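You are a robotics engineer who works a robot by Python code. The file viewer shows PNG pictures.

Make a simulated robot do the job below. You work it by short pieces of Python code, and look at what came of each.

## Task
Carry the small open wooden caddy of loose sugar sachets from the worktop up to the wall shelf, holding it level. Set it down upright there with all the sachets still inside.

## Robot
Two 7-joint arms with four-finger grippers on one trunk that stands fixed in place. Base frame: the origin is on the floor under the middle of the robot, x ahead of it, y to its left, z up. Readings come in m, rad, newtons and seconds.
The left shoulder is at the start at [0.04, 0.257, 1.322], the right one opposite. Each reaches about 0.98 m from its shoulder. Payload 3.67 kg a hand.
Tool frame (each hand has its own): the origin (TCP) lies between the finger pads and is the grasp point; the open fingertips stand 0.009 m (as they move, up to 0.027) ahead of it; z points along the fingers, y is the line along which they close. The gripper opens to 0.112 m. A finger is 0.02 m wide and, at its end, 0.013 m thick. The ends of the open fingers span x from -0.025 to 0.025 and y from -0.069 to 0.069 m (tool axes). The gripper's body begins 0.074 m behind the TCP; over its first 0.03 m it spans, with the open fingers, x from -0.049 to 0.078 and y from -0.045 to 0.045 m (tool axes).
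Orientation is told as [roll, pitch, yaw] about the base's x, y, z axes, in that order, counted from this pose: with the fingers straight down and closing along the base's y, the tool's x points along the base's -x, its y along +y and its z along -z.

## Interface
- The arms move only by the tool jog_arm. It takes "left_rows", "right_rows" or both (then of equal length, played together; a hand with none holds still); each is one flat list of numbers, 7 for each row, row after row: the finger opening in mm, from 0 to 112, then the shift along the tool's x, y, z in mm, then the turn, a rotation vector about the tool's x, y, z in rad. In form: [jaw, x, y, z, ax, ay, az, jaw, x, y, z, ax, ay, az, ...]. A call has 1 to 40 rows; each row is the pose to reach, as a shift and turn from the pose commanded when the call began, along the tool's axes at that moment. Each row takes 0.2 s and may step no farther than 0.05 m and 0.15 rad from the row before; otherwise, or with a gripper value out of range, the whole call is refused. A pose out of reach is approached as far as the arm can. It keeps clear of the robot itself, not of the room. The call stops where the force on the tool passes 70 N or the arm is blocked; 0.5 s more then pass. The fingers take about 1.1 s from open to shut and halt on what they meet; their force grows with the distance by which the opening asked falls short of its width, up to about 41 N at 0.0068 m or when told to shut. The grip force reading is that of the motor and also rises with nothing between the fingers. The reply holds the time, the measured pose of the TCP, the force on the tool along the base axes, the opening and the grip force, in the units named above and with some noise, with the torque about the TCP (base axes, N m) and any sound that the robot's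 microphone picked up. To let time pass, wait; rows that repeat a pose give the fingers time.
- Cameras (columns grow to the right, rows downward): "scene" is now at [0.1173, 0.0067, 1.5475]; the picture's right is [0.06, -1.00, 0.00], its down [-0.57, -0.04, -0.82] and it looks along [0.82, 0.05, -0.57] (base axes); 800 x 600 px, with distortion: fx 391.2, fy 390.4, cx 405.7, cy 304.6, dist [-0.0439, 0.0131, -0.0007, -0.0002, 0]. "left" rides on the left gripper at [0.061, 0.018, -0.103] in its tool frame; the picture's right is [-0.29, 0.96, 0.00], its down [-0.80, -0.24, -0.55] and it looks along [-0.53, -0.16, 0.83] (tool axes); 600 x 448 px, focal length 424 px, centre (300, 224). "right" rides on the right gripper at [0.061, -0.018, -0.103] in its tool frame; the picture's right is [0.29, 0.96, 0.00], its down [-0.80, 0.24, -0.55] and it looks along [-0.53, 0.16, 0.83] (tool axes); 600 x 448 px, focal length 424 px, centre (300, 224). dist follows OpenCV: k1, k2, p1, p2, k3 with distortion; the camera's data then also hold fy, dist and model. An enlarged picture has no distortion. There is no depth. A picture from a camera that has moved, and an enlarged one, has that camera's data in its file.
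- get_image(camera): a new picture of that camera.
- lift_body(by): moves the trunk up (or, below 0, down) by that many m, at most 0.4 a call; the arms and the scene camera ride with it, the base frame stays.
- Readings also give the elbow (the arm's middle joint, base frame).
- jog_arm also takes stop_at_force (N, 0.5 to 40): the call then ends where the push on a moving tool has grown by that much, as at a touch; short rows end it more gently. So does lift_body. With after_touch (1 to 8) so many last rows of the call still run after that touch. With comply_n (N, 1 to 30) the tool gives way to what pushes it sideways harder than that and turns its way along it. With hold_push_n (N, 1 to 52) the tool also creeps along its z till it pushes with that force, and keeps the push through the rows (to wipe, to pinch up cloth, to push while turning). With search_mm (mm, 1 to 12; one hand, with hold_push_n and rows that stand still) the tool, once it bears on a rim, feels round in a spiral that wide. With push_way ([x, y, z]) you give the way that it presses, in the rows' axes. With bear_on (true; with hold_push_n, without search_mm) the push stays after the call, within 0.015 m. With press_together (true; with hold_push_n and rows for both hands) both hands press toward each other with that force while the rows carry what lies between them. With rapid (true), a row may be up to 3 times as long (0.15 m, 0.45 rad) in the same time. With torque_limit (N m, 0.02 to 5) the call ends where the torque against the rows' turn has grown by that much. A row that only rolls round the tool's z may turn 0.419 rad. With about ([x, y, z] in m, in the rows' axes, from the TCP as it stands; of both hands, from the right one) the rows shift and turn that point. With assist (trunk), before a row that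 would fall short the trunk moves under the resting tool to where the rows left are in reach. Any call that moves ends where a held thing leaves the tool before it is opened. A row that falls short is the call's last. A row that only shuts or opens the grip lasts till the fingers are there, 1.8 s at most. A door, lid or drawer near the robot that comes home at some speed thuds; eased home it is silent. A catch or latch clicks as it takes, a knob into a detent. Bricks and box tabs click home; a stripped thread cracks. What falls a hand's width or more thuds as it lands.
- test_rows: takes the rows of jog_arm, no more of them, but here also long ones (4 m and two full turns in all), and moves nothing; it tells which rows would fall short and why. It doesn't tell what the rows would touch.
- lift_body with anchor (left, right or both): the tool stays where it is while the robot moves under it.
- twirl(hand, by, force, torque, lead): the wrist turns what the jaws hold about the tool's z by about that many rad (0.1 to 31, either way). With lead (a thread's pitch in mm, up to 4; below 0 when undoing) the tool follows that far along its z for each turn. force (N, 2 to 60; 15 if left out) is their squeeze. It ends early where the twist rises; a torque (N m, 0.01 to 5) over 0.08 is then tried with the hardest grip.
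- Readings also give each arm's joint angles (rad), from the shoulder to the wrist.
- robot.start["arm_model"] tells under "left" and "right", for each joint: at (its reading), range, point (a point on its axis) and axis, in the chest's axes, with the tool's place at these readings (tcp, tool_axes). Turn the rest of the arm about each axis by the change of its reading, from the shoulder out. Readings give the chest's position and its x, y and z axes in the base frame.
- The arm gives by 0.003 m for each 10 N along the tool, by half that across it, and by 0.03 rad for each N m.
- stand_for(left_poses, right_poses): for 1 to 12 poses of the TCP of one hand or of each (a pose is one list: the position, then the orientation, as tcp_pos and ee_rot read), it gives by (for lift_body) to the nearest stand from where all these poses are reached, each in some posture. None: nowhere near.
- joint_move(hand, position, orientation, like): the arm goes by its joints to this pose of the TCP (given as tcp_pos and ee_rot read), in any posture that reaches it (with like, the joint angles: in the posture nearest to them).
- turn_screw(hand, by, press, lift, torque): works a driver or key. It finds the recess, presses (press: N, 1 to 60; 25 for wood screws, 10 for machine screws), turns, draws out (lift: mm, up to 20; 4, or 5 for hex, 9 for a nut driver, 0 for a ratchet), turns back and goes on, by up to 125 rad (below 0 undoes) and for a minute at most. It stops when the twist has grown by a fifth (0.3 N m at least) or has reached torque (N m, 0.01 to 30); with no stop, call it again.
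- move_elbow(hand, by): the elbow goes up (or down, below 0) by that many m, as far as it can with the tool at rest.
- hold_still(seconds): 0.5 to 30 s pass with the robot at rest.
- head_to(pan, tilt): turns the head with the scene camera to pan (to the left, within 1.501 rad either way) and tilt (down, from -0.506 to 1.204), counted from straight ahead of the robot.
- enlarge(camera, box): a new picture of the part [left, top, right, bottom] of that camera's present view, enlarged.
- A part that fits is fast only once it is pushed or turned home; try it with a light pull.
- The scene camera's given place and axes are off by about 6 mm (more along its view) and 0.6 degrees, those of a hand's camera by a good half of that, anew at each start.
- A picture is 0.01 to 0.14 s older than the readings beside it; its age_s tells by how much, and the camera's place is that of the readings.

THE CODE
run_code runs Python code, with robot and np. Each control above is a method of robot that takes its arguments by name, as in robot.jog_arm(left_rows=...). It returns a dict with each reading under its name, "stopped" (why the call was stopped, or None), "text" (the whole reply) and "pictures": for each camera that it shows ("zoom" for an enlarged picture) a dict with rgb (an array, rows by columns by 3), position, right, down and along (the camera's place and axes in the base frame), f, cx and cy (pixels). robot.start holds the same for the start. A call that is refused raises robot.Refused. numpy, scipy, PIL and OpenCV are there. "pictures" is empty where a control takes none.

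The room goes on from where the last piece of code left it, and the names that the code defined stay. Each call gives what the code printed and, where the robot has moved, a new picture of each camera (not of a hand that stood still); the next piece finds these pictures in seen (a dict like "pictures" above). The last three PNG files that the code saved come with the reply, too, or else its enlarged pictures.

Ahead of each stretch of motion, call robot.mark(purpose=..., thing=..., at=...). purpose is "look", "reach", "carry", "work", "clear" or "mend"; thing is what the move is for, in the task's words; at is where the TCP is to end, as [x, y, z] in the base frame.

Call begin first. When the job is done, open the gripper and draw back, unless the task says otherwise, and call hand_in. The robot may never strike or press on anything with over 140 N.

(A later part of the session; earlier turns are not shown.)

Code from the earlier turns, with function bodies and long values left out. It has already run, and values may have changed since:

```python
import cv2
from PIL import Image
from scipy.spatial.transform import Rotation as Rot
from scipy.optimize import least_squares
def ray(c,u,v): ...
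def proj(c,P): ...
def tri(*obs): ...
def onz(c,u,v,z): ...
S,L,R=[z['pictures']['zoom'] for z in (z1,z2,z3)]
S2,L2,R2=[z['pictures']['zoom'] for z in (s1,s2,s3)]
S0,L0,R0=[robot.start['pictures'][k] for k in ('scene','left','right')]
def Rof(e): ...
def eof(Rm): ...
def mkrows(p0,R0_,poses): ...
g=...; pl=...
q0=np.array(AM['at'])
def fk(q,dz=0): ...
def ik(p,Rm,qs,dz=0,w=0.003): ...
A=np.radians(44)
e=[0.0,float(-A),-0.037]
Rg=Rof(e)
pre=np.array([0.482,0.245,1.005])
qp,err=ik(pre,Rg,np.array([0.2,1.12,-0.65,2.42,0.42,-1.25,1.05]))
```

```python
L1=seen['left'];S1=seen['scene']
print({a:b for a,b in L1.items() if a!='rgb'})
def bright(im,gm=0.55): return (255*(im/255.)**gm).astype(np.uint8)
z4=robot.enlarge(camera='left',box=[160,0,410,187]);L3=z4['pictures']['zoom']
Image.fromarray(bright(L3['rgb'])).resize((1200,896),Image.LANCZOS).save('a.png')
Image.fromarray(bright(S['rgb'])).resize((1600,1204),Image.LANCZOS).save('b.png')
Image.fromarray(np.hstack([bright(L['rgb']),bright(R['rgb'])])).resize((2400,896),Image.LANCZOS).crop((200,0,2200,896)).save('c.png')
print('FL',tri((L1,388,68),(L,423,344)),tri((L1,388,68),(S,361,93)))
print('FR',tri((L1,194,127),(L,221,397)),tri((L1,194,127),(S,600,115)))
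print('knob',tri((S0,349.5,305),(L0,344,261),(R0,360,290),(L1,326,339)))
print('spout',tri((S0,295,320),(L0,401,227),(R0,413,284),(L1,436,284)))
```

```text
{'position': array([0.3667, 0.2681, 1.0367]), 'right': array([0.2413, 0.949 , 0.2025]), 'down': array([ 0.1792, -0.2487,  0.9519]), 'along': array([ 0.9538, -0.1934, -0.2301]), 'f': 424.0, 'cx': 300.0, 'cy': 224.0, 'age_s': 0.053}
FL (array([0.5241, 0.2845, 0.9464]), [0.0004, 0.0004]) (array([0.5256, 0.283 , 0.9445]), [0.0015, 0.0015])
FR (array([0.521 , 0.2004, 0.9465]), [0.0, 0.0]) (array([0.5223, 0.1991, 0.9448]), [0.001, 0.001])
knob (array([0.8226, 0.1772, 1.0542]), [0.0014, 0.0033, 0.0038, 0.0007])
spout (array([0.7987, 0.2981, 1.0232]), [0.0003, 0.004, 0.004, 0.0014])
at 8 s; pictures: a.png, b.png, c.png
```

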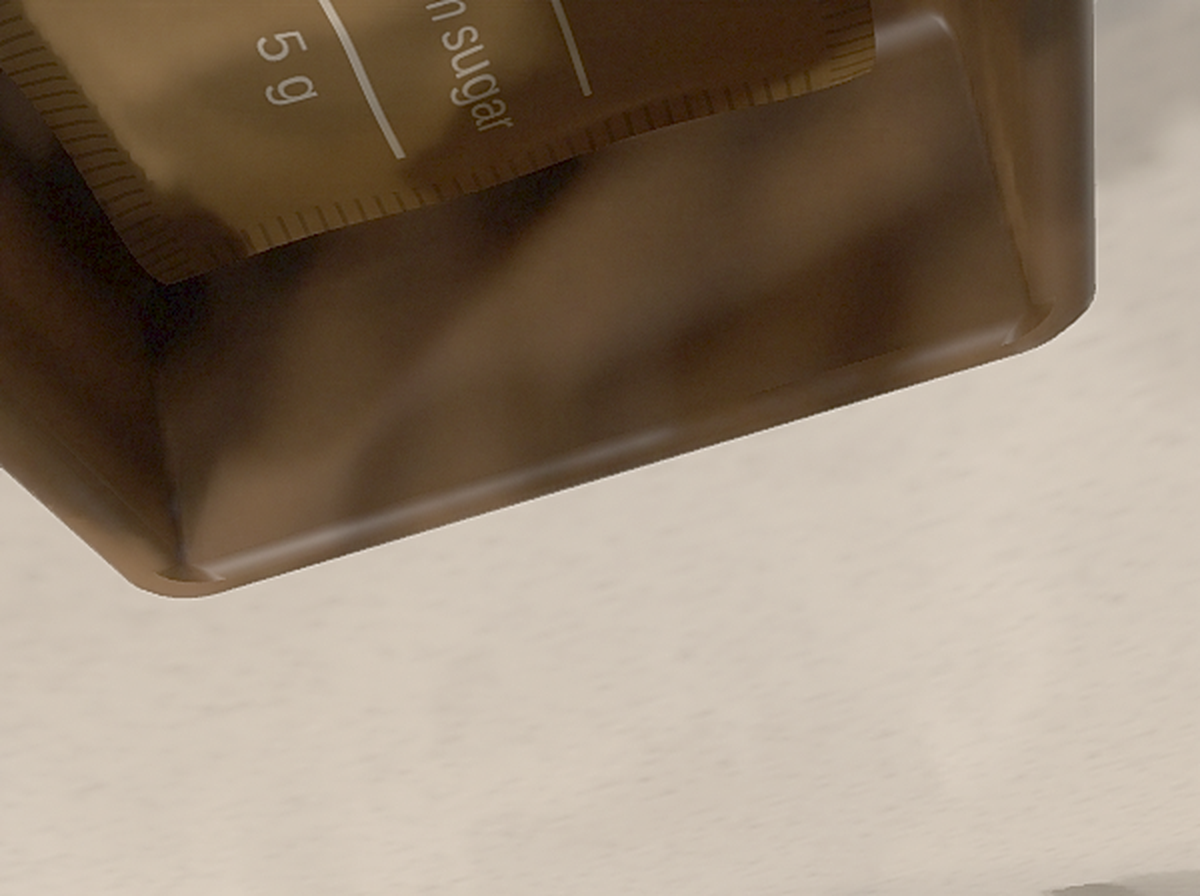

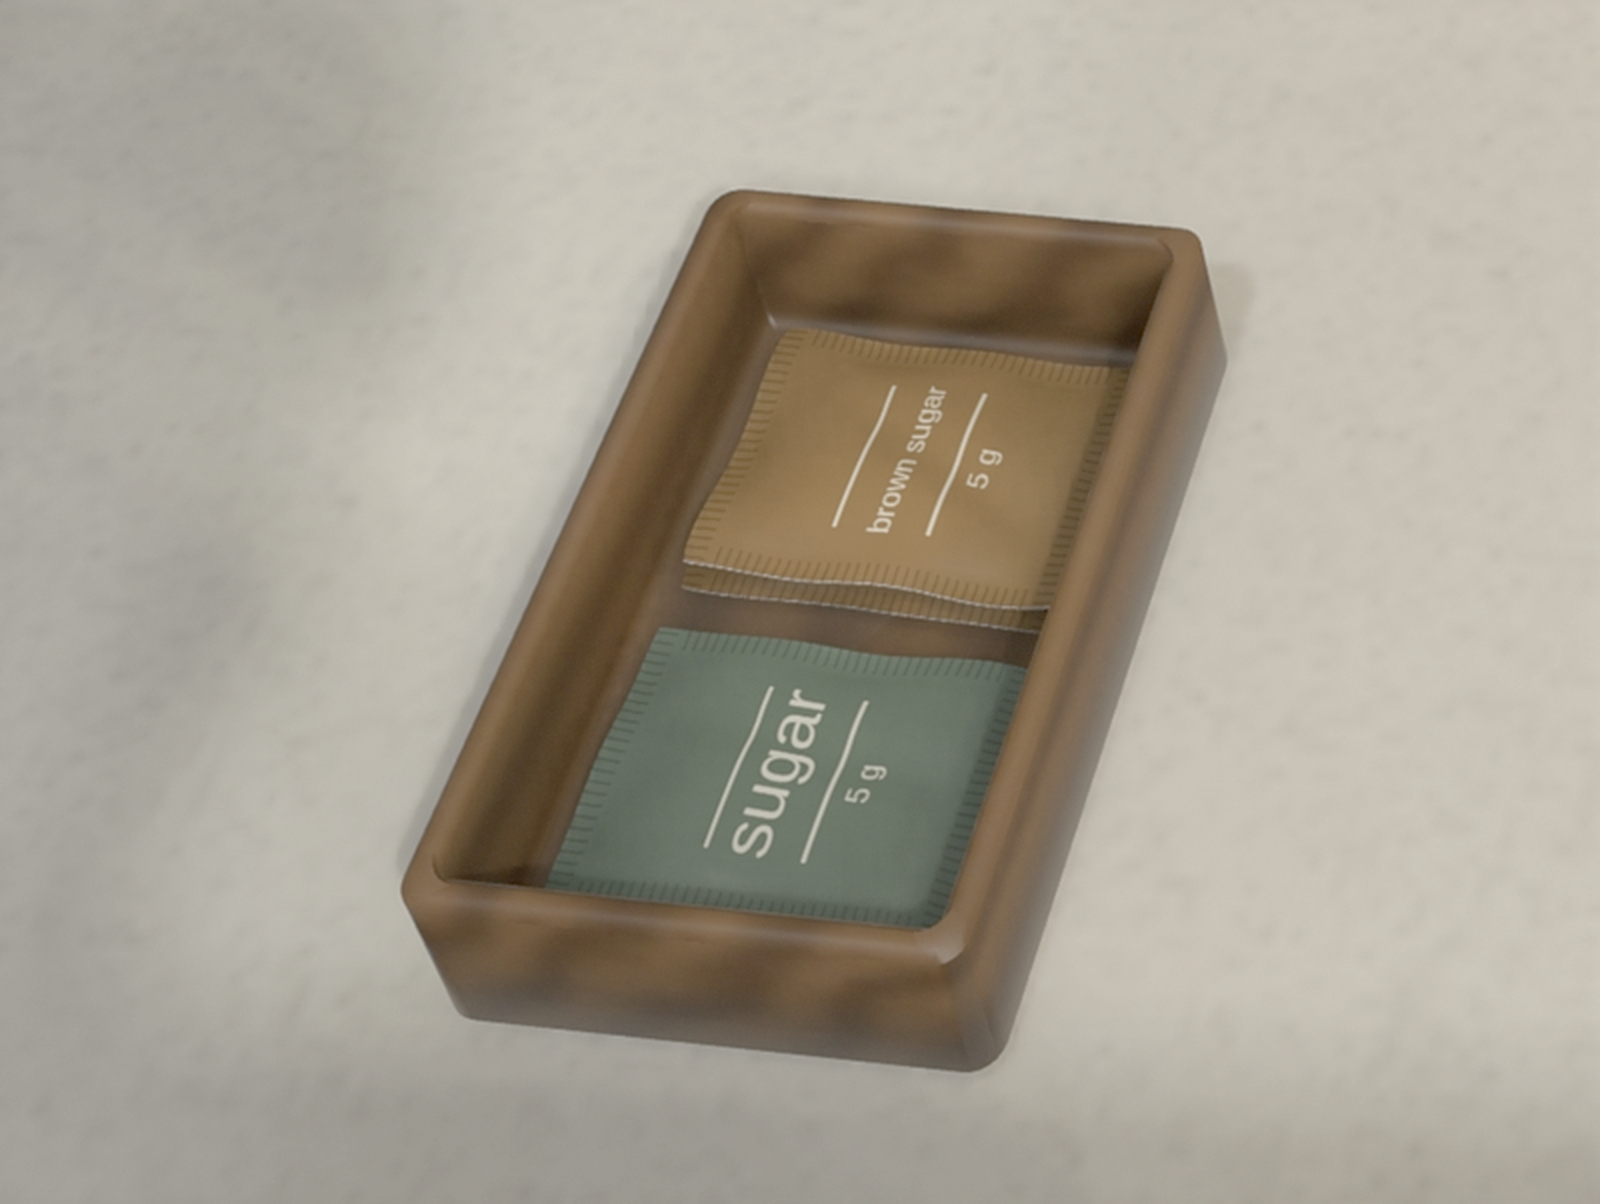

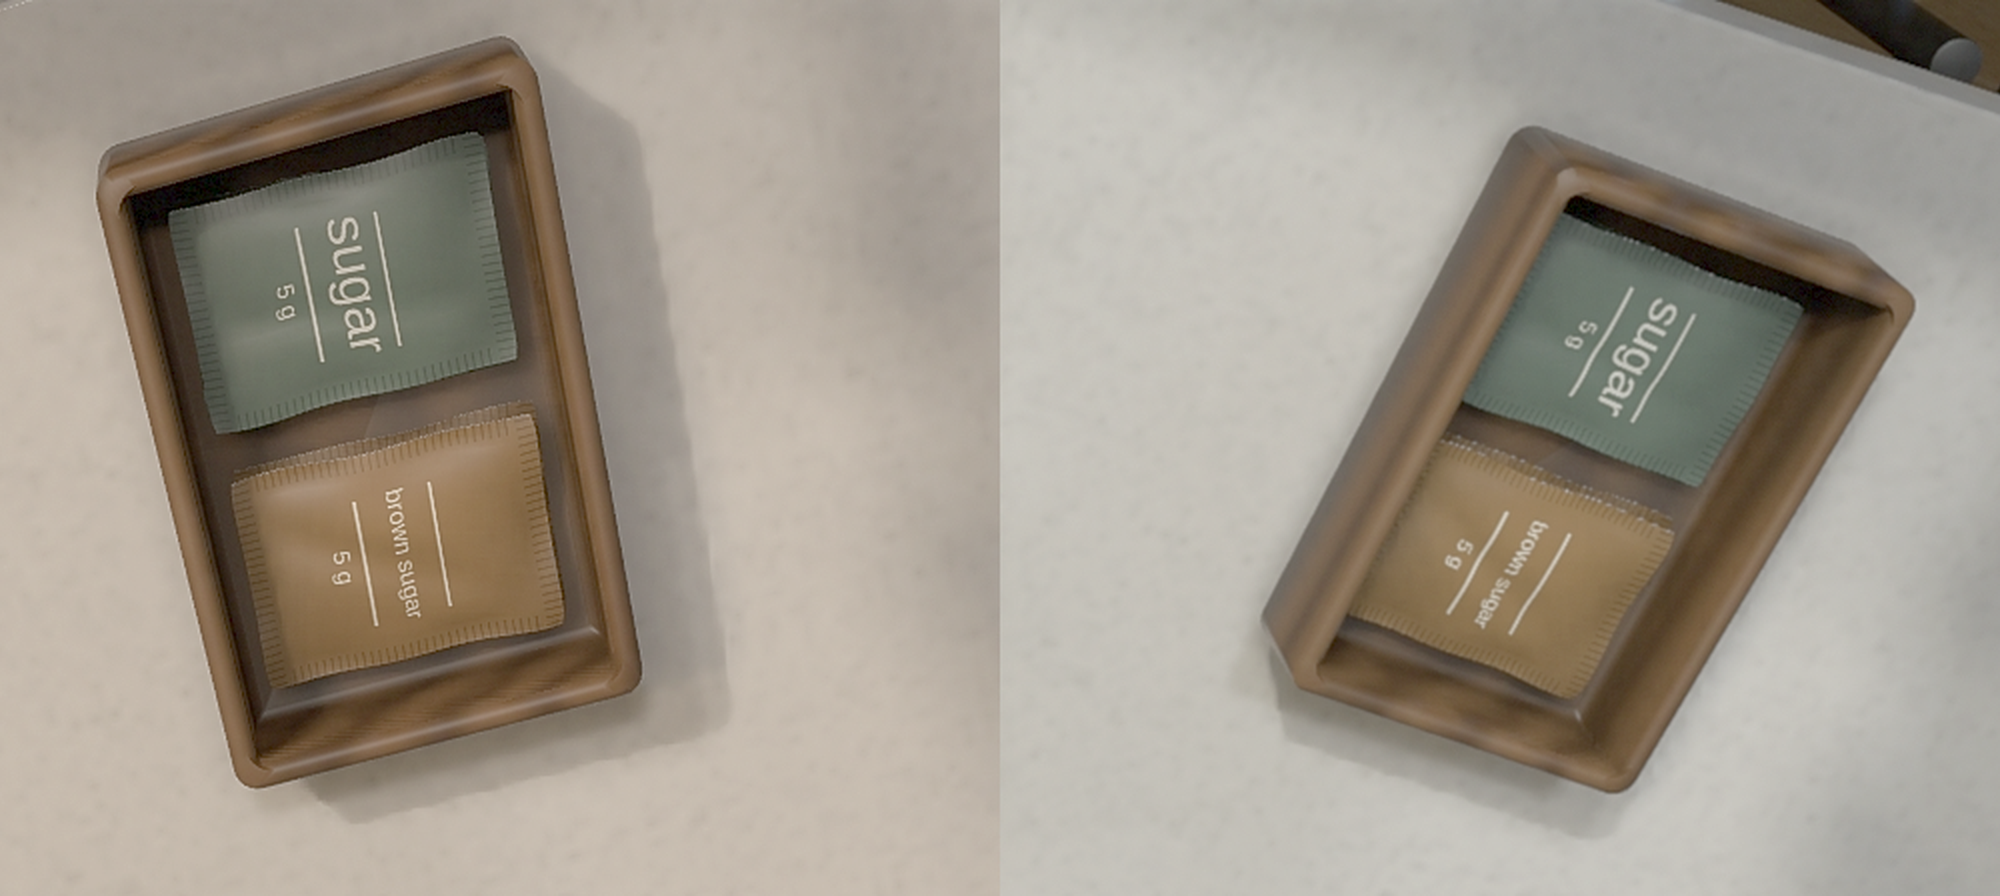

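```python
def hull(c,seed):
    im=cv2.GaussianBlur(c['rgb'],(3,3),0)[...,2].astype(float)
    bg=np.percentile(im,75)
    m=(im<0.56*bg).astype(np.uint8)
    n,lab=cv2.connectedComponents(m);m=(lab==lab[seed[1],seed[0]]).astype(np.uint8)
    ct=max(cv2.findContours(m,cv2.RETR_EXTERNAL,cv2.CHAIN_APPROX_NONE)[0],key=len)[:,0].astype(float)
    h,w=m.shape
    ct=ct[(ct[:,0]>2)&(ct[:,0]<w-3)&(ct[:,1]>2)&(ct[:,1]<h-3)]
    return ct[::max(1,len(ct)//60)]
sil=[('s',S,hull(S,(350,490))),('l',L,hull(L,(300,350))),('r',R,hull(R,(250,360))),('l',L3,hull(L3,(300,150)))]
def adj(c,d):
    B=np.stack([c['right'],c['down'],c['along']],1);B2=B@Rot.from_rotvec(d[3:]).as_matrix()
    o=dict(c);o.update(position=c['position']+B@d[:3],right=B2[:,0],down=B2[:,1],along=B2[:,2]);return o
feats={'b1':[('s',S,447.5,193),('l',L,325.5,303),('r',R,255,317),('l',L3,293.5,47.5)],
'b2':[('s',S,493,197),('l',L,288,312.5),('r',R,224,307),('l',L3,201,79)],
'g1':[('s',S,353,423.5),('l',L,288,106),('r',R,347.5,157)],
'g2':[('s',S,402,431),('l',L,248,114),('r',R,316,144)],
'sh_top':[('s',S2,61,265),('l',L2,469,174),('r',R2,542,393)],
'sh_bot':[('s',S2,71,313),('l',L2,449,116),('r',R2,526,349)],
'br1':[('s',S2,428,501),('l',L2,151,145),('r',R2,76,249)],
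'br2':[('s',S2,462,501),('l',L2,102,153),('r',R2,41,243)],
'knob':[('s',S0,349.5,305),('l',L0,344,261),('r',R0,360,290),('l',L1,326,339)],
'spout':[('s',S0,295,320),('l',L0,401,227),('r',R0,413,284),('l',L1,436,284)]}
import itertools
def boxdist(c,pts,b):
    x,y,z0,yaw,l,w,h,rr=b
    V=np.array([[sx*(l/2-rr),sy*(w/2-rr),zz] for sx in(-1,1) for sy in(-1,1) for zz in(rr,h-rr)])@Rot.from_euler('z',yaw).as_matrix().T+[x,y,z0]
    uv=proj(c,V);idx=cv2.convexHull(uv.astype(np.float32),returnPoints=False)[:,0]
    o=c['position'];D=((pts[:,:1]-c['cx'])/c['f'])*c['right']+((pts[:,1:]-c['cy'])/c['f'])*c['down']+c['along'];D/=np.linalg.norm(D,axis=1)[:,None]
    best=np.full(len(pts),1e9)
    for i,j in zip(idx,np.roll(idx,1)):
        a=V[i]-o;u=V[j]-V[i]
        ap=a-(D@a)[:,None]*D;up=u-(D@u)[:,None]*D
        t=np.clip(-(ap*up).sum(1)/(up*up).sum(1),0,1)
        best=np.minimum(best,np.linalg.norm(ap+t[:,None]*up,axis=1))
    return best-rr
names=list(feats)
def res(v):
    b=v[:8];d={'s':v[8:14],'l':v[14:20],'r':v[20:26]};P=v[26:].reshape(-1,3)
    out=[d['s']/[.004,.004,.006,.006,.006,.006],d['l']/[.0022,.0022,.0035,.0035,.0035,.0035],d['r']/[.0022,.0022,.0035,.0035,.0035,.0035]]
    for k,c,pts in sil: out.append(boxdist(adj(c,d[k]),pts,b)/0.001)
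    for n,p in zip(names,P):
        for k,c,u,vv in feats[n]: out.append((proj(adj(c,d[k]),p)[0]-[u,vv])/(2.0 if c['f']>500 else 1.0))
    return np.concatenate(out)
v0=np.r_[0.466,0.244,0.905,-0.037,0.12,0.085,0.038,0.004,np.zeros(18),np.concatenate([tri(*[o[1:] for o in feats[n]])[0] for n in names])]
sol=least_squares(res,v0,loss='soft_l1',x_scale=0.01)
sd=np.sqrt(np.diag(np.linalg.inv(sol.jac.T@sol.jac)))
print(sol.x[:8],sd[:8],sol.cost);print(sol.x[8:26].reshape(3,6))
for n,p,s in zip(names,sol.x[26:].reshape(-1,3),sd[26:].reshape(-1,3)):print(n,p,s)
dS,dL=sol.x[8:14],sol.x[14:20]
```

```text
[ 0.4696  0.2426  0.91   -0.0396  0.1274  0.0855  0.0363  0.0014] [0.0023 0.002  0.0022 0.0039 0.0006 0.0004 0.0012 0.0001] 106.93809177410762
[[-0.     -0.0079  0.0022 -0.004   0.0014 -0.0007]
 [-0.0007  0.0004  0.0021 -0.0059 -0.0008  0.0016]
 [ 0.0013 -0.0009 -0.0011  0.0013 -0.0004 -0.0041]]
b1 [0.5083 0.2482 0.9242] [0.0024 0.002  0.002 ]
b2 [0.5077 0.2325 0.9244] [0.0023 0.002  0.002 ]
g1 [0.4317 0.2526 0.9234] [0.0025 0.0021 0.0028]
g2 [0.4302 0.2368 0.9238] [0.0025 0.0021 0.0028]
sh_top [0.7524 0.2968 1.3863] [0.0029 0.0024 0.0021]
sh_bot [0.7528 0.2972 1.3658] [0.0027 0.0024 0.0021]
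br1 [0.9903 0.1901 1.177 ] [0.0044 0.0026 0.0032]
br2 [0.9887 0.1667 1.178 ] [0.0044 0.0025 0.0032]
knob [0.822  0.1755 1.0573] [0.0023 0.0023 0.0017]
spout [0.7979 0.2963 1.0265] [0.0026 0.0023 0.0017]
at 8 s; pictures: none, as the robot has not moved
```

```python
pc=pre.copy();Rc=Rg.copy()
def mj(n):
    t=np.arange(1,n+1)/n;return 3*t**2-2*t**3
def go(poses,**kw):
    global pc,Rc
    r=robot.jog_arm(left_rows=mkrows(pc,Rc,poses),**kw)
    if r['stopped'] is None: pc=np.array(poses[-1][1]);Rc=poses[-1][2]
    else: pc=np.array(r['left_tcp_pos'])
    print('\n'.join(l for l in r['text'].split('\n') if not l.startswith(('right','chest axes','head'))));print('stopped',r['stopped'])
    return r
g=np.array([0.471,0.2427,0.9455])
robot.mark(purpose='reach',thing='wooden caddy of sugar sachets',at=list(map(float,g)))
r=go([(112,pc+(g-pc)*s,Rg) for s in mj(6)])
```

```text
clock: 9.4
left_tcp_pos: [0.4721, 0.2437, 0.9451]
left_ee_rot: [0.0, -0.769, -0.037]
left_wrist_force: [0.5, -0.4, -0.5]
left_moment: [0.0, 0.02, 0.02]
left_grip_width: 0.1119
left_grip_force: 0.1
left_joint angles: [0.044, 1.122, -0.667, 2.358, 0.141, -1.101, 1.131]
left_elbow: [0.0732, 0.5664, 1.1525]
left joints allow a turn about the tool's z of: [4.538, -3.142]
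trunk travel left (down, up): [-0.442, 0.072]
chest position: [0.0038, 0.0014, 1.3204]
stopped None
at 9 s; pictures: scene, left
```

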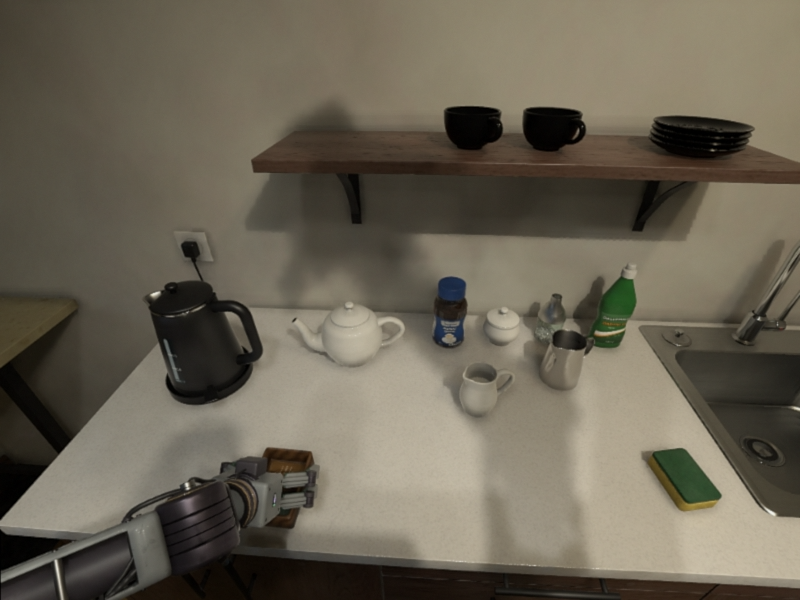

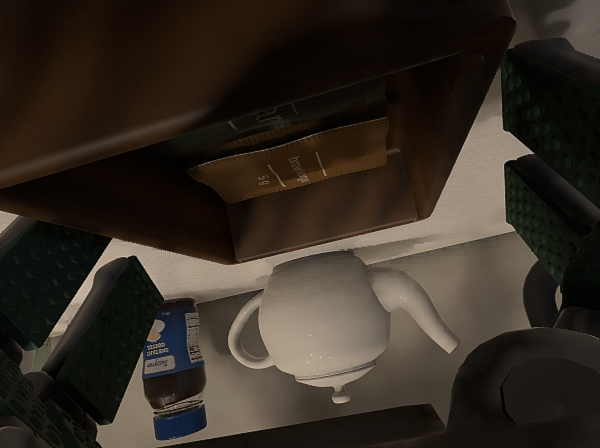

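```python
L4=seen['left']
a_=tri((adj(L1,dL),388,68),(adj(L4,dL),430,217));b_=tri((adj(L1,dL),194,127),(adj(L4,dL),229,266))
print(a_,b_)
if abs(a_[0][2]-0.946)<0.004:
    r=go([(j,pc,Rc) for j in (102,93,86,80,76)])
    z5=robot.enlarge(camera='scene',box=[215,430,345,540])
```

```text
(array([0.5281, 0.2822, 0.9462]), [0.0005, 0.0005]) (array([0.5242, 0.1979, 0.9465]), [0.0005, 0.0005])
clock: 11.6
left_tcp_pos: [0.4723, 0.2436, 0.9454]
left_ee_rot: [-0.005, -0.765, -0.033]
left_wrist_force: [-0.6, 1.8, 2.5]
left_mean force: [-0.19, 0.38, 0.69]
left_moment: [0.02, 0.03, -0.05]
left_grip_width: 0.0852
left_grip_force: 39.5
left_joint angles: [0.045, 1.122, -0.665, 2.358, 0.148, -1.1, 1.129]
left_elbow: [0.073, 0.564, 1.1517]
left joints allow a turn about the tool's z of: [4.538, -3.142]
trunk travel left (down, up): [-0.442, 0.072]
chest position: [0.0043, 0.0013, 1.3204]
stopped None
at 12 s; pictures: scene, left, 105_zoom.png
```

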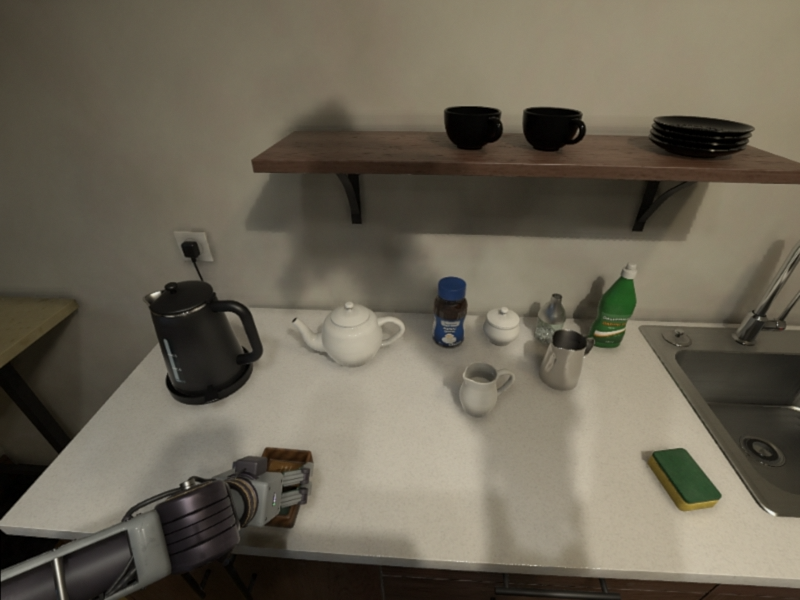

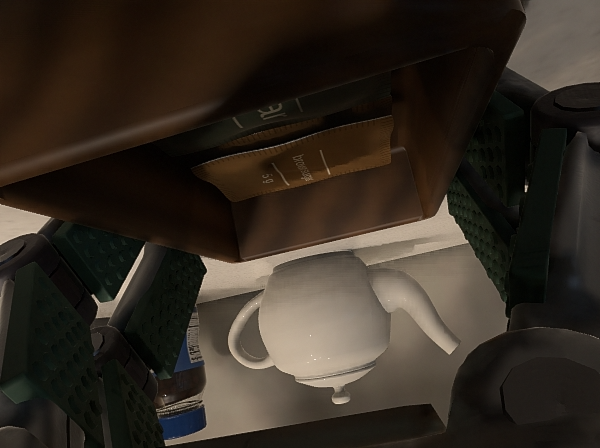

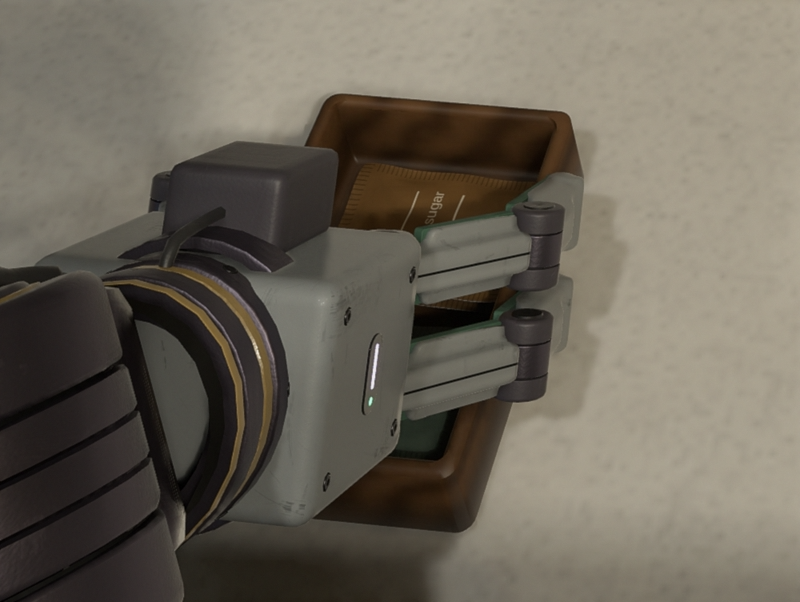

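```python
L5=seen['left']
from scipy.interpolate import BSpline
def curve(ctrl,ss):
    ctrl=np.array(ctrl,float);k=min(3,len(ctrl)-1);n=len(ctrl)
    sp=BSpline(np.r_[np.zeros(k),np.linspace(0,1,n-k+1),np.ones(k)],ctrl,k)
    u=np.linspace(0,1,1000);P=sp(u);d=np.r_[0,np.cumsum(np.linalg.norm(np.diff(P,axis=0),axis=1))]
    return sp(np.interp(np.array(ss)*d[-1],d,u))
over=np.array([0.86,0.17,1.442])
path=curve([pc,pc+[0,0,0.05],[0.53,0.232,1.10],[0.59,0.215,1.28],[0.61,0.205,1.46],[0.72,0.19,1.475],[0.85,0.171,1.468],over],mj(36))
q=np.array(r['left_joint angles'])
for p in path[::2]:
    q,err=ik(p,Rg,q);print(p,np.round(q,2),round(err,4))
carry=[(76,p,Rg) for p in path]
print(robot.test_rows(left_rows=mkrows(pc,Rc,carry+[(76,over-[0,0,0.025],Rg)]))['text'])
```

```text
[0.471  0.2427 0.9473] [ 0.05  1.12 -0.67  2.35  0.15 -1.1   1.12] 0.0
[0.4719 0.2425 0.9607] [ 0.06  1.13 -0.65  2.38  0.18 -1.12  1.12] 0.0
[0.4765 0.2417 0.9855] [ 0.1   1.14 -0.63  2.41  0.25 -1.17  1.1 ] 0.0
[0.4876 0.2396 1.0193] [ 0.17  1.13 -0.59  2.43  0.34 -1.23  1.05] 0.0
[0.5052 0.2361 1.06  ] [ 0.28  1.09 -0.56  2.42  0.45 -1.32  0.99] 0.0
[0.5265 0.2316 1.1067] [ 0.42  1.02 -0.55  2.39  0.56 -1.43  0.93] 0.0
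[0.5477 0.2265 1.1595] [ 0.58  0.94 -0.54  2.34  0.65 -1.55  0.87] 0.0
[0.567  0.2213 1.2172] [ 0.76  0.86 -0.53  2.27  0.72 -1.67  0.82] 0.0
[0.583  0.2163 1.2785] [ 0.93  0.77 -0.54  2.18  0.78 -1.78  0.78] 0.0
[0.5957 0.2118 1.3413] [ 1.1   0.69 -0.54  2.07  0.83 -1.88  0.74] 0.0
[0.611  0.2072 1.4027] [ 1.27  0.61 -0.56  1.93  0.85 -1.95  0.7 ] 0.0
[0.6442 0.2008 1.4522] [ 1.41  0.52 -0.6   1.73  0.83 -1.94  0.63] 0.0
[0.6977 0.1929 1.4689] [ 1.5   0.44 -0.65  1.51  0.78 -1.86  0.55] 0.0
[0.7487 0.1857 1.4708] [ 1.56  0.37 -0.69  1.3   0.74 -1.76  0.48] 0.0
[0.7926 0.1794 1.4689] [ 1.61  0.29 -0.72  1.09  0.72 -1.66  0.42] 0.0
[0.8274 0.1744 1.4632] [ 1.66  0.22 -0.73  0.9   0.7  -1.56  0.36] 0.0
[0.8504 0.1712 1.4534] [ 1.7   0.16 -0.74  0.75  0.69 -1.49  0.32] 0.0
[0.8593 0.1701 1.4436] [ 1.69  0.15 -0.75  0.71  0.68 -1.46  0.31] 0.0
every row is in reach
at 12 s; pictures: scene
```

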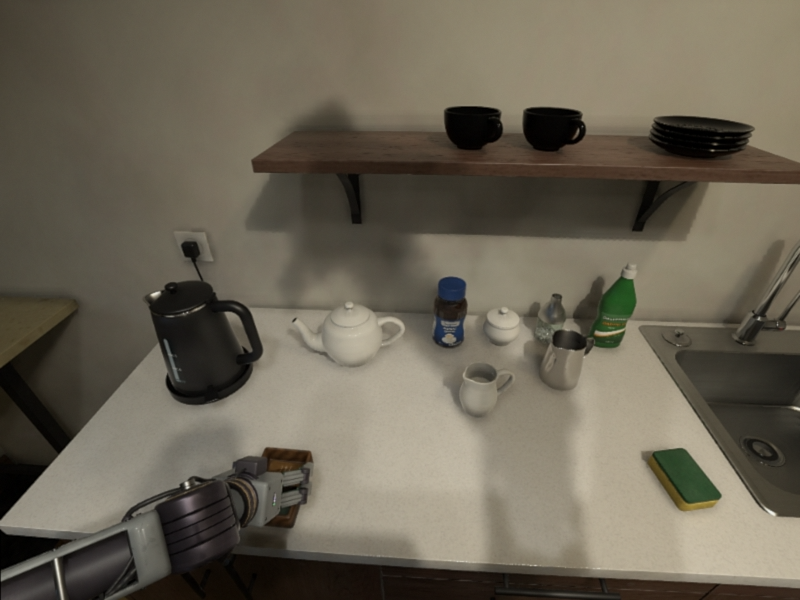

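```python
robot.mark(purpose='carry',thing='wooden caddy of sugar sachets',at=[0.86,0.17,1.4215])
r=go(carry)
z6=robot.enlarge(camera='scene',box=[240,60,440,210])
```

```text
clock: 13.7
left_tcp_pos: [0.5038, 0.2359, 1.0555]
left_ee_rot: [-0.008, -0.761, -0.032]
left_wrist_force: [0.8, 0.3, -0.6]
left_moment: [0.0, -0.03, 0.02]
left_grip_width: 0.0766
left_grip_force: 0.1
left_joint angles: [0.278, 1.107, -0.567, 2.435, 0.457, -1.312, 1.007]
left_elbow: [0.1124, 0.5638, 1.1627]
left joints allow a turn about the tool's z of: [4.189, -3.142]
trunk travel left (down, up): [-0.442, 0.072]
chest position: [0.004, 0.0008, 1.3208]
stopped in row 9 (left hand): the held thing left the tool; the commanded pose is now the measured one
stopped stopped in row 9 (left hand): the held thing left the tool; the commanded pose is now the measured one
at 14 s; pictures: scene, left, 110_zoom.png
```

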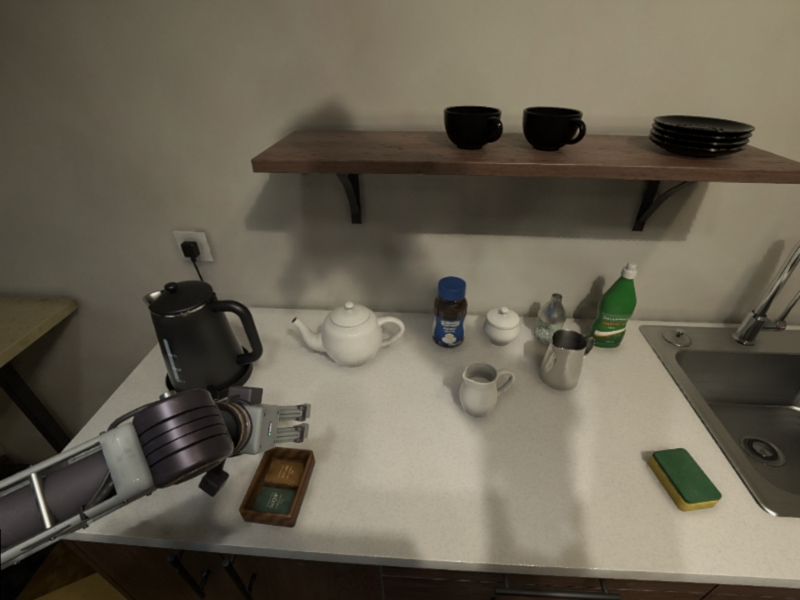

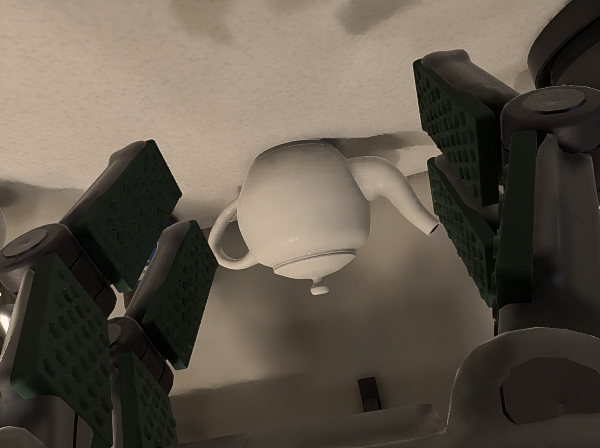

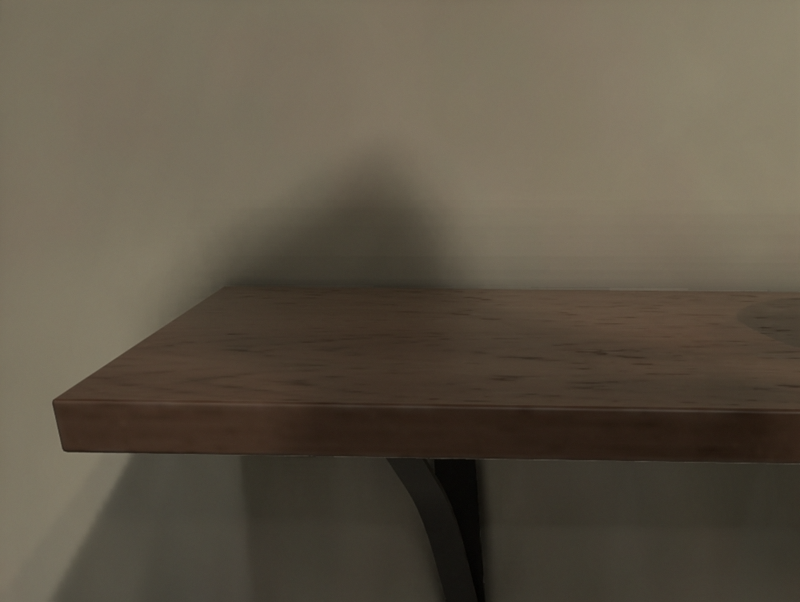

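```python
print(r['text'])
L6=seen['left'];r6=r
z7=robot.enlarge(camera='scene',box=[215,430,335,540]);S7=z7['pictures']['zoom']
z8=robot.enlarge(camera='right',box=[395,70,510,170]);R7=z8['pictures']['zoom']
z9=robot.enlarge(camera='scene',box=[190,385,340,500]);S8=z9['pictures']['zoom']
R8=robot.get_image(camera='right')['pictures']['right']
Image.fromarray(np.hstack([bright(S7['rgb']),bright(S8['rgb'])[:602]]) if S8['rgb'].shape[0]>=602 else bright(S7['rgb'])).save('a.png')
Image.fromarray(np.hstack([bright(R7['rgb']),bright(R8['rgb'])])).save('b.png')
Image.fromarray(np.hstack([bright(L5['rgb'],0.45),bright(L6['rgb'],0.45)])).resize((2000,747),Image.LANCZOS).save('c.png')
def tool_on_x(c,rr,u,v,x):
    o,d=ray(adj(c,dL),u,v);Rt=Rof(rr['left_ee_rot']);o=Rt.T@(o-rr['left_tcp_pos']);d=Rt.T@d
    return o+d*(x-o[0])/d[0]
for u,v,x in [(414,61,.025),(422,128,.005),(427,158,-.005),(435,212,-.025),(152,139,.025),(183,196,.005),(195,220,-.005),(217,264,-.025),(481,204,.005),(134,290,.005),(188,368,-.025)]:
    print(u,v,tool_on_x(L6,r6,u,v,x))
```

```text
clock: 13.7
left_tcp_pos: [0.5038, 0.2359, 1.0555]
left_ee_rot: [-0.008, -0.761, -0.032]
left_wrist_force: [0.8, 0.3, -0.6]
left_moment: [0.0, -0.03, 0.02]
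left_grip_width: 0.0766
left_grip_force: 0.1
left_joint angles: [0.278, 1.107, -0.567, 2.435, 0.457, -1.312, 1.007]
left_elbow: [0.1124, 0.5638, 1.1627]
right_tcp_pos: [0.3362, -0.1019, 1.621]
right_ee_rot: [0.001, 0.001, 0.001]
right_wrist_force: [0.3, -0.1, -0.3]
right_moment: [0.03, 0.01, 0.0]
right_grip_width: 0.1121
right_grip_force: 0.0
right_joint angles: [2.965, 0.422, -2.054, 1.395, -0.391, 2.012, -2.213]
right_elbow: [0.1102, -0.3743, 1.6437]
left joints allow a turn about the tool's z of: [4.189, -3.142]
trunk travel left (down, up): [-0.442, 0.072]
chest position: [0.004, 0.0008, 1.3208]
chest axes: [[1.0, 0.0001, -0.0031], [-0.0001, 1.0, -0.0008], [0.0031, 0.0008, 1.0]]
head pan, tilt: [0.063, 0.602]
stopped in row 9 (left hand): the held thing left the tool; the commanded pose is now the measured one
414 61 [0.025  0.0404 0.0196]
422 128 [0.005  0.0399 0.0197]
427 158 [-0.005   0.04    0.0191]
435 212 [-0.025   0.0398  0.018 ]
152 139 [ 0.025  -0.0397  0.0206]
183 196 [ 0.005  -0.0382  0.0181]
195 220 [-0.005  -0.0387  0.0185]
217 264 [-0.025  -0.0391  0.0185]
481 204 [ 0.005   0.0417 -0.025 ]
134 290 [ 0.005  -0.0402 -0.026 ]
188 368 [-0.025  -0.0399 -0.0265]
at 14 s; pictures: a.png, b.png, c.png
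```

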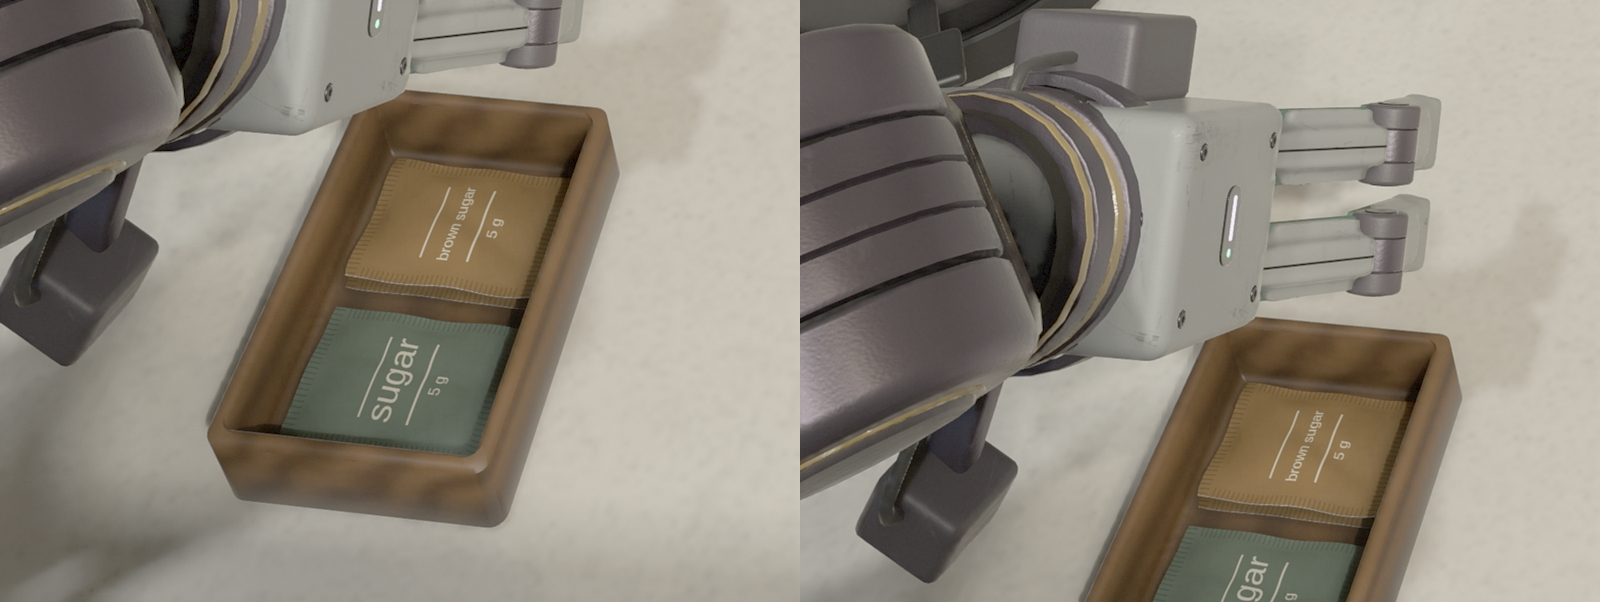

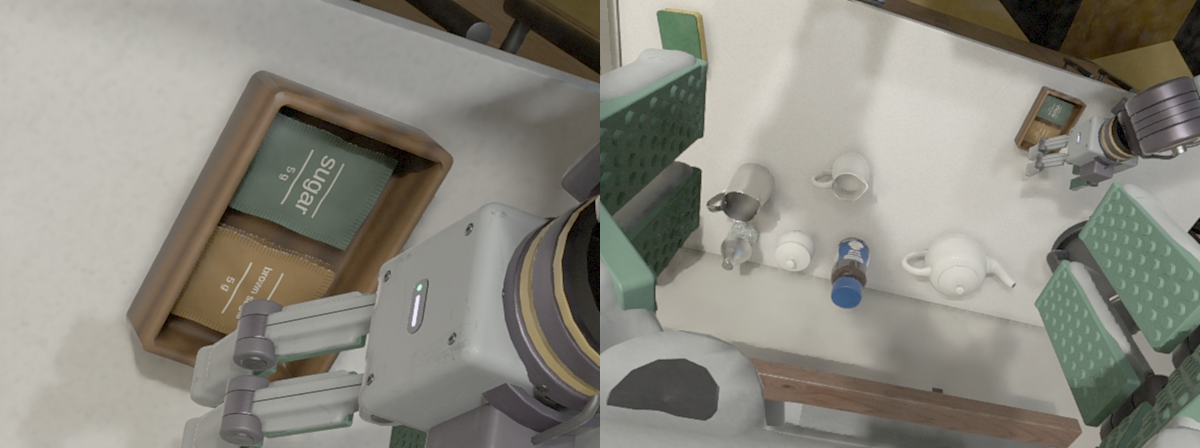

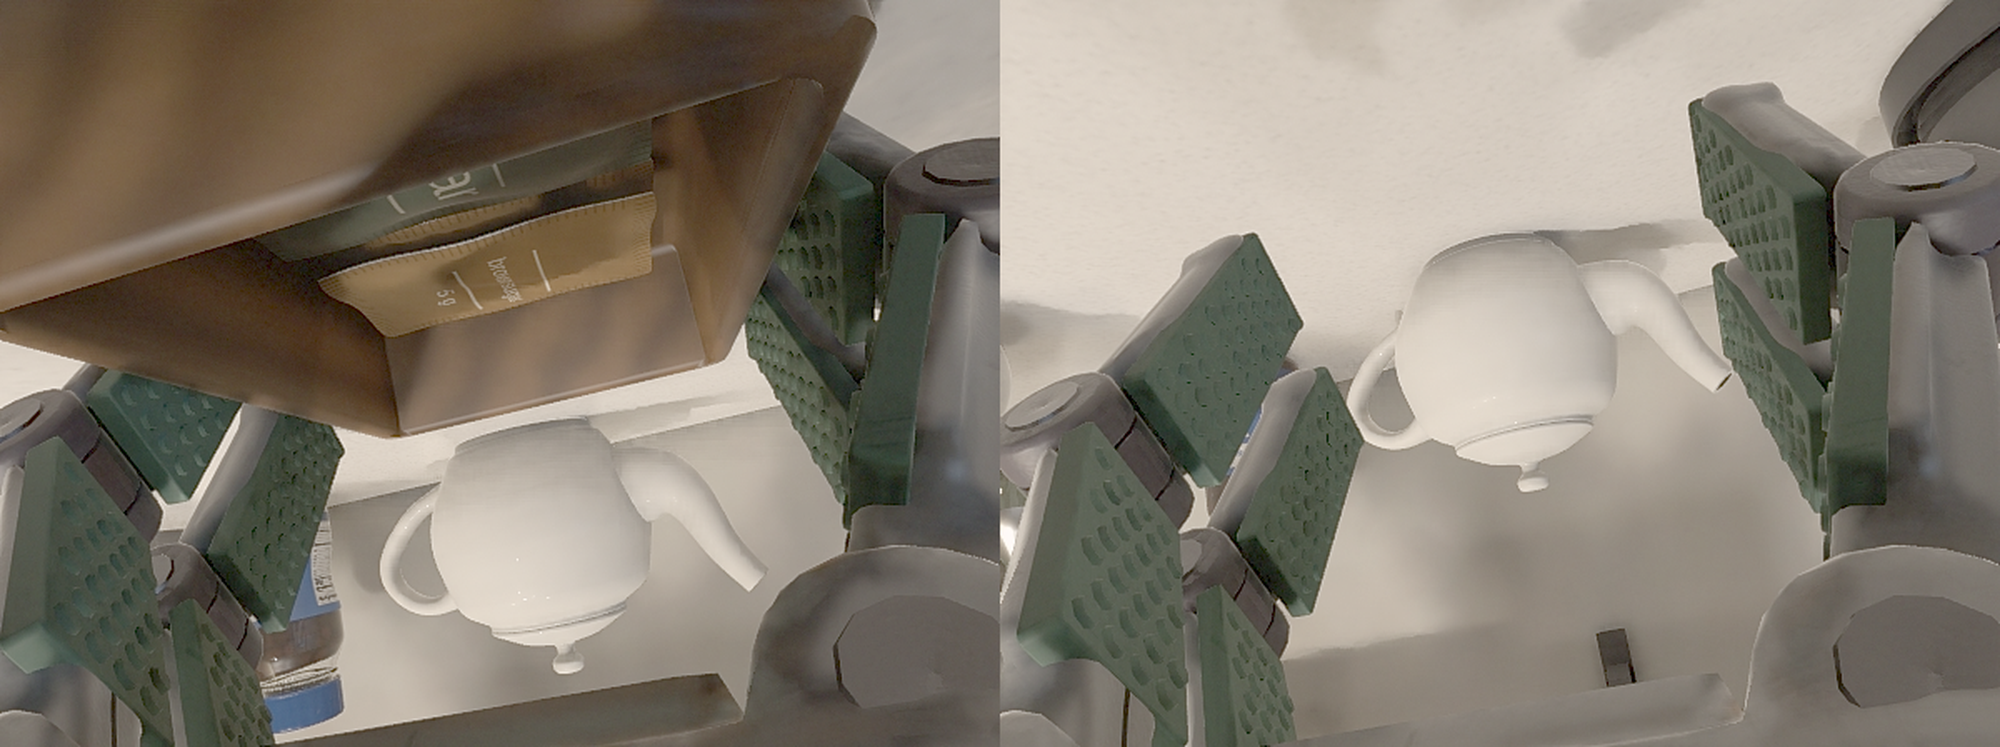

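```python
def cen(c,pts): return np.array([onz(adj(c,dS),u,v,0.924) for u,v in pts])
b0=cen(S,[(447.5,193),(493,197),(353,423.5),(402,431)]);b1=cen(S7,[(450,186),(496,191),(359,416),(408,424)])
print(b1-b0)
h7=hull(S7,(350,480));h7=h7[((h7[:,1]>390)&(h7[:,0]>195))|(h7[:,0]>440)]
h0=sil[0][2];h0=h0[(h0[:,1]>398)|(h0[:,0]>434)]
bb=sol.x[:8].copy()
def fit3(c,h):
    def f(v):
        b=bb.copy();b[[0,1,3]]=v;return boxdist(adj(c,dS),h,b)/0.001
    return least_squares(f,bb[[0,1,3]],loss='cauchy',x_scale=0.01).x
print(fit3(S,h0),fit3(S7,h7),len(h0),len(h7))
pc=np.array(r6['left_tcp_pos']);Rc=Rof(r6['left_ee_rot'])
for a in (38,40,42):
    Rn=Rof([0,-np.radians(a),-0.035]);g2=np.array([0.473,0.2405,0.9425])
    for x in (0.85,0.86):
        ov=np.array([x,0.17,1.44])
        pa=curve([g2,g2+[0,0,0.05],[0.53,0.232,1.10],[0.59,0.215,1.28],[0.61,0.205,1.46],[0.72,0.19,1.475],[x-0.01,0.171,1.465],ov],mj(30))
        print(a,x,robot.test_rows(left_rows=mkrows(pc,Rc,[(112,g2+[0.005,0,0.05],Rn),(112,g2,Rn)]+[(76,p,Rn) for p in pa]+[(76,ov-[0,0,0.028],Rn)]))['text'])
```

```text
[[ 0.0023 -0.      0.    ]
 [ 0.002  -0.0003  0.    ]
 [ 0.0022 -0.001   0.    ]
 [ 0.002  -0.0011  0.    ]]
[ 0.4695  0.2429 -0.037 ] [ 0.4721  0.242  -0.0467] 44 45
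38 0.85 every row is in reach
38 0.86 every row is in reach
40 0.85 every row is in reach
40 0.86 every row is in reach
42 0.85 every row is in reach
42 0.86 every row is in reach
at 14 s; pictures: scene
```

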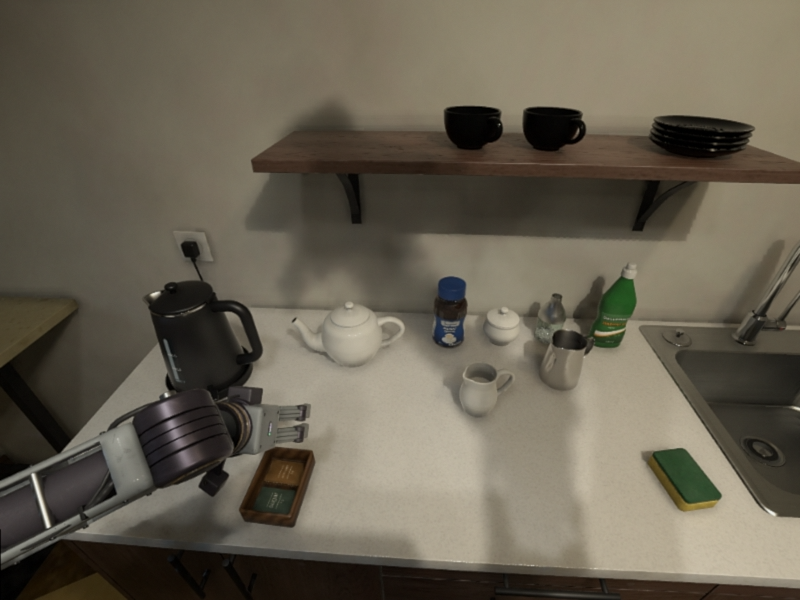

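```python
from scipy.spatial.transform import Slerp
Rg=Rof([0,-np.radians(38),-0.046]);g2=np.array([0.4725,0.2413,0.9422])
ss=mj(11);sl=Slerp([0,1],Rot.from_matrix([Rc,Rg]))
pa=curve([pc,[0.482,0.240,1.02],g2+[0,0,0.04],g2],ss)
robot.mark(purpose='mend',thing='wooden caddy of sugar sachets',at=list(map(float,g2)))
r=go([(112,p,sl(min(1,s*1.3)).as_matrix()) for p,s in zip(pa,ss)])
```

```text
clock: 16.2
left_tcp_pos: [0.4713, 0.2421, 0.9427]
left_ee_rot: [-0.004, -0.664, -0.041]
left_wrist_force: [0.1, -0.5, -0.1]
left_moment: [0.0, 0.04, 0.03]
left_grip_width: 0.1119
left_grip_force: 0.1
left_joint angles: [0.103, 1.105, -0.661, 2.34, 0.307, -1.164, 1.044]
left_elbow: [0.0866, 0.5623, 1.1517]
left joints allow a turn about the tool's z of: [4.363, -3.142]
trunk travel left (down, up): [-0.442, 0.072]
chest position: [0.0037, 0.001, 1.3208]
stopped None
at 16 s; pictures: scene, left
```

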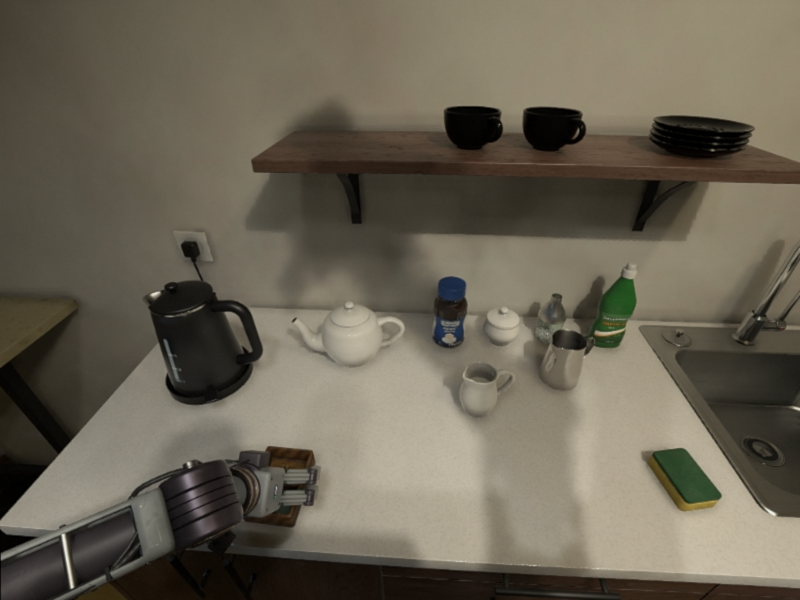

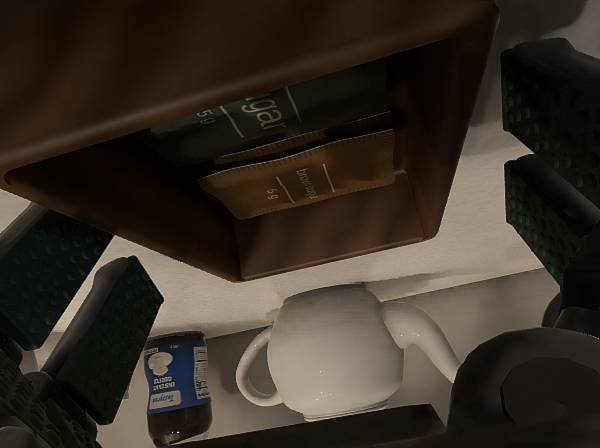

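```python
r=go([(j,pc,Rc) for j in (98,87,0,0)])
L7=robot.get_image(camera='left')['pictures']['left'];r7=r
if r['stopped'] is None and 0.080<r['left_grip_width']<0.089 and abs(r['left_mean force'][2])<4:
    robot.mark(purpose='carry',thing='wooden caddy of sugar sachets',at=[0.85,0.17,1.419])
    r=go([(0,pc+np.array([0,0,0.012])*s,Rc) for s in mj(5)])
    L8=robot.get_image(camera='left')['pictures']['left']
    Image.fromarray(np.hstack([bright(L7['rgb']),bright(L8['rgb'])])).save('a.png')
```

```text
clock: 17.9
left_tcp_pos: [0.471, 0.2417, 0.9429]
left_ee_rot: [-0.001, -0.662, -0.045]
left_wrist_force: [0.8, 1.2, 1.1]
left_mean force: [-0.2, 0.04, 0.57]
left_moment: [0.08, 0.13, 0.04]
left_grip_width: 0.0847
left_grip_force: 40.5
left_joint angles: [0.106, 1.101, -0.663, 2.342, 0.311, -1.171, 1.038]
left_elbow: [0.0847, 0.5609, 1.1472]
left joints allow a turn about the tool's z of: [4.363, -3.142]
trunk travel left (down, up): [-0.442, 0.072]
chest position: [0.0036, 0.0009, 1.3208]
stopped None
clock: 19.2
left_tcp_pos: [0.4722, 0.2428, 0.9552]
left_ee_rot: [-0.002, -0.664, -0.043]
left_wrist_force: [0.0, -0.1, -1.6]
left_moment: [-0.04, -0.04, 0.01]
left_grip_width: 0.0847
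left_grip_force: 41.0
left_joint angles: [0.117, 1.112, -0.648, 2.361, 0.333, -1.19, 1.037]
left_elbow: [0.0872, 0.5627, 1.1531]
left joints allow a turn about the tool's z of: [4.363, -3.142]
trunk travel left (down, up): [-0.442, 0.072]
chest position: [0.0038, 0.0011, 1.3208]
stopped None
at 19 s; pictures: scene, left, a.png
```

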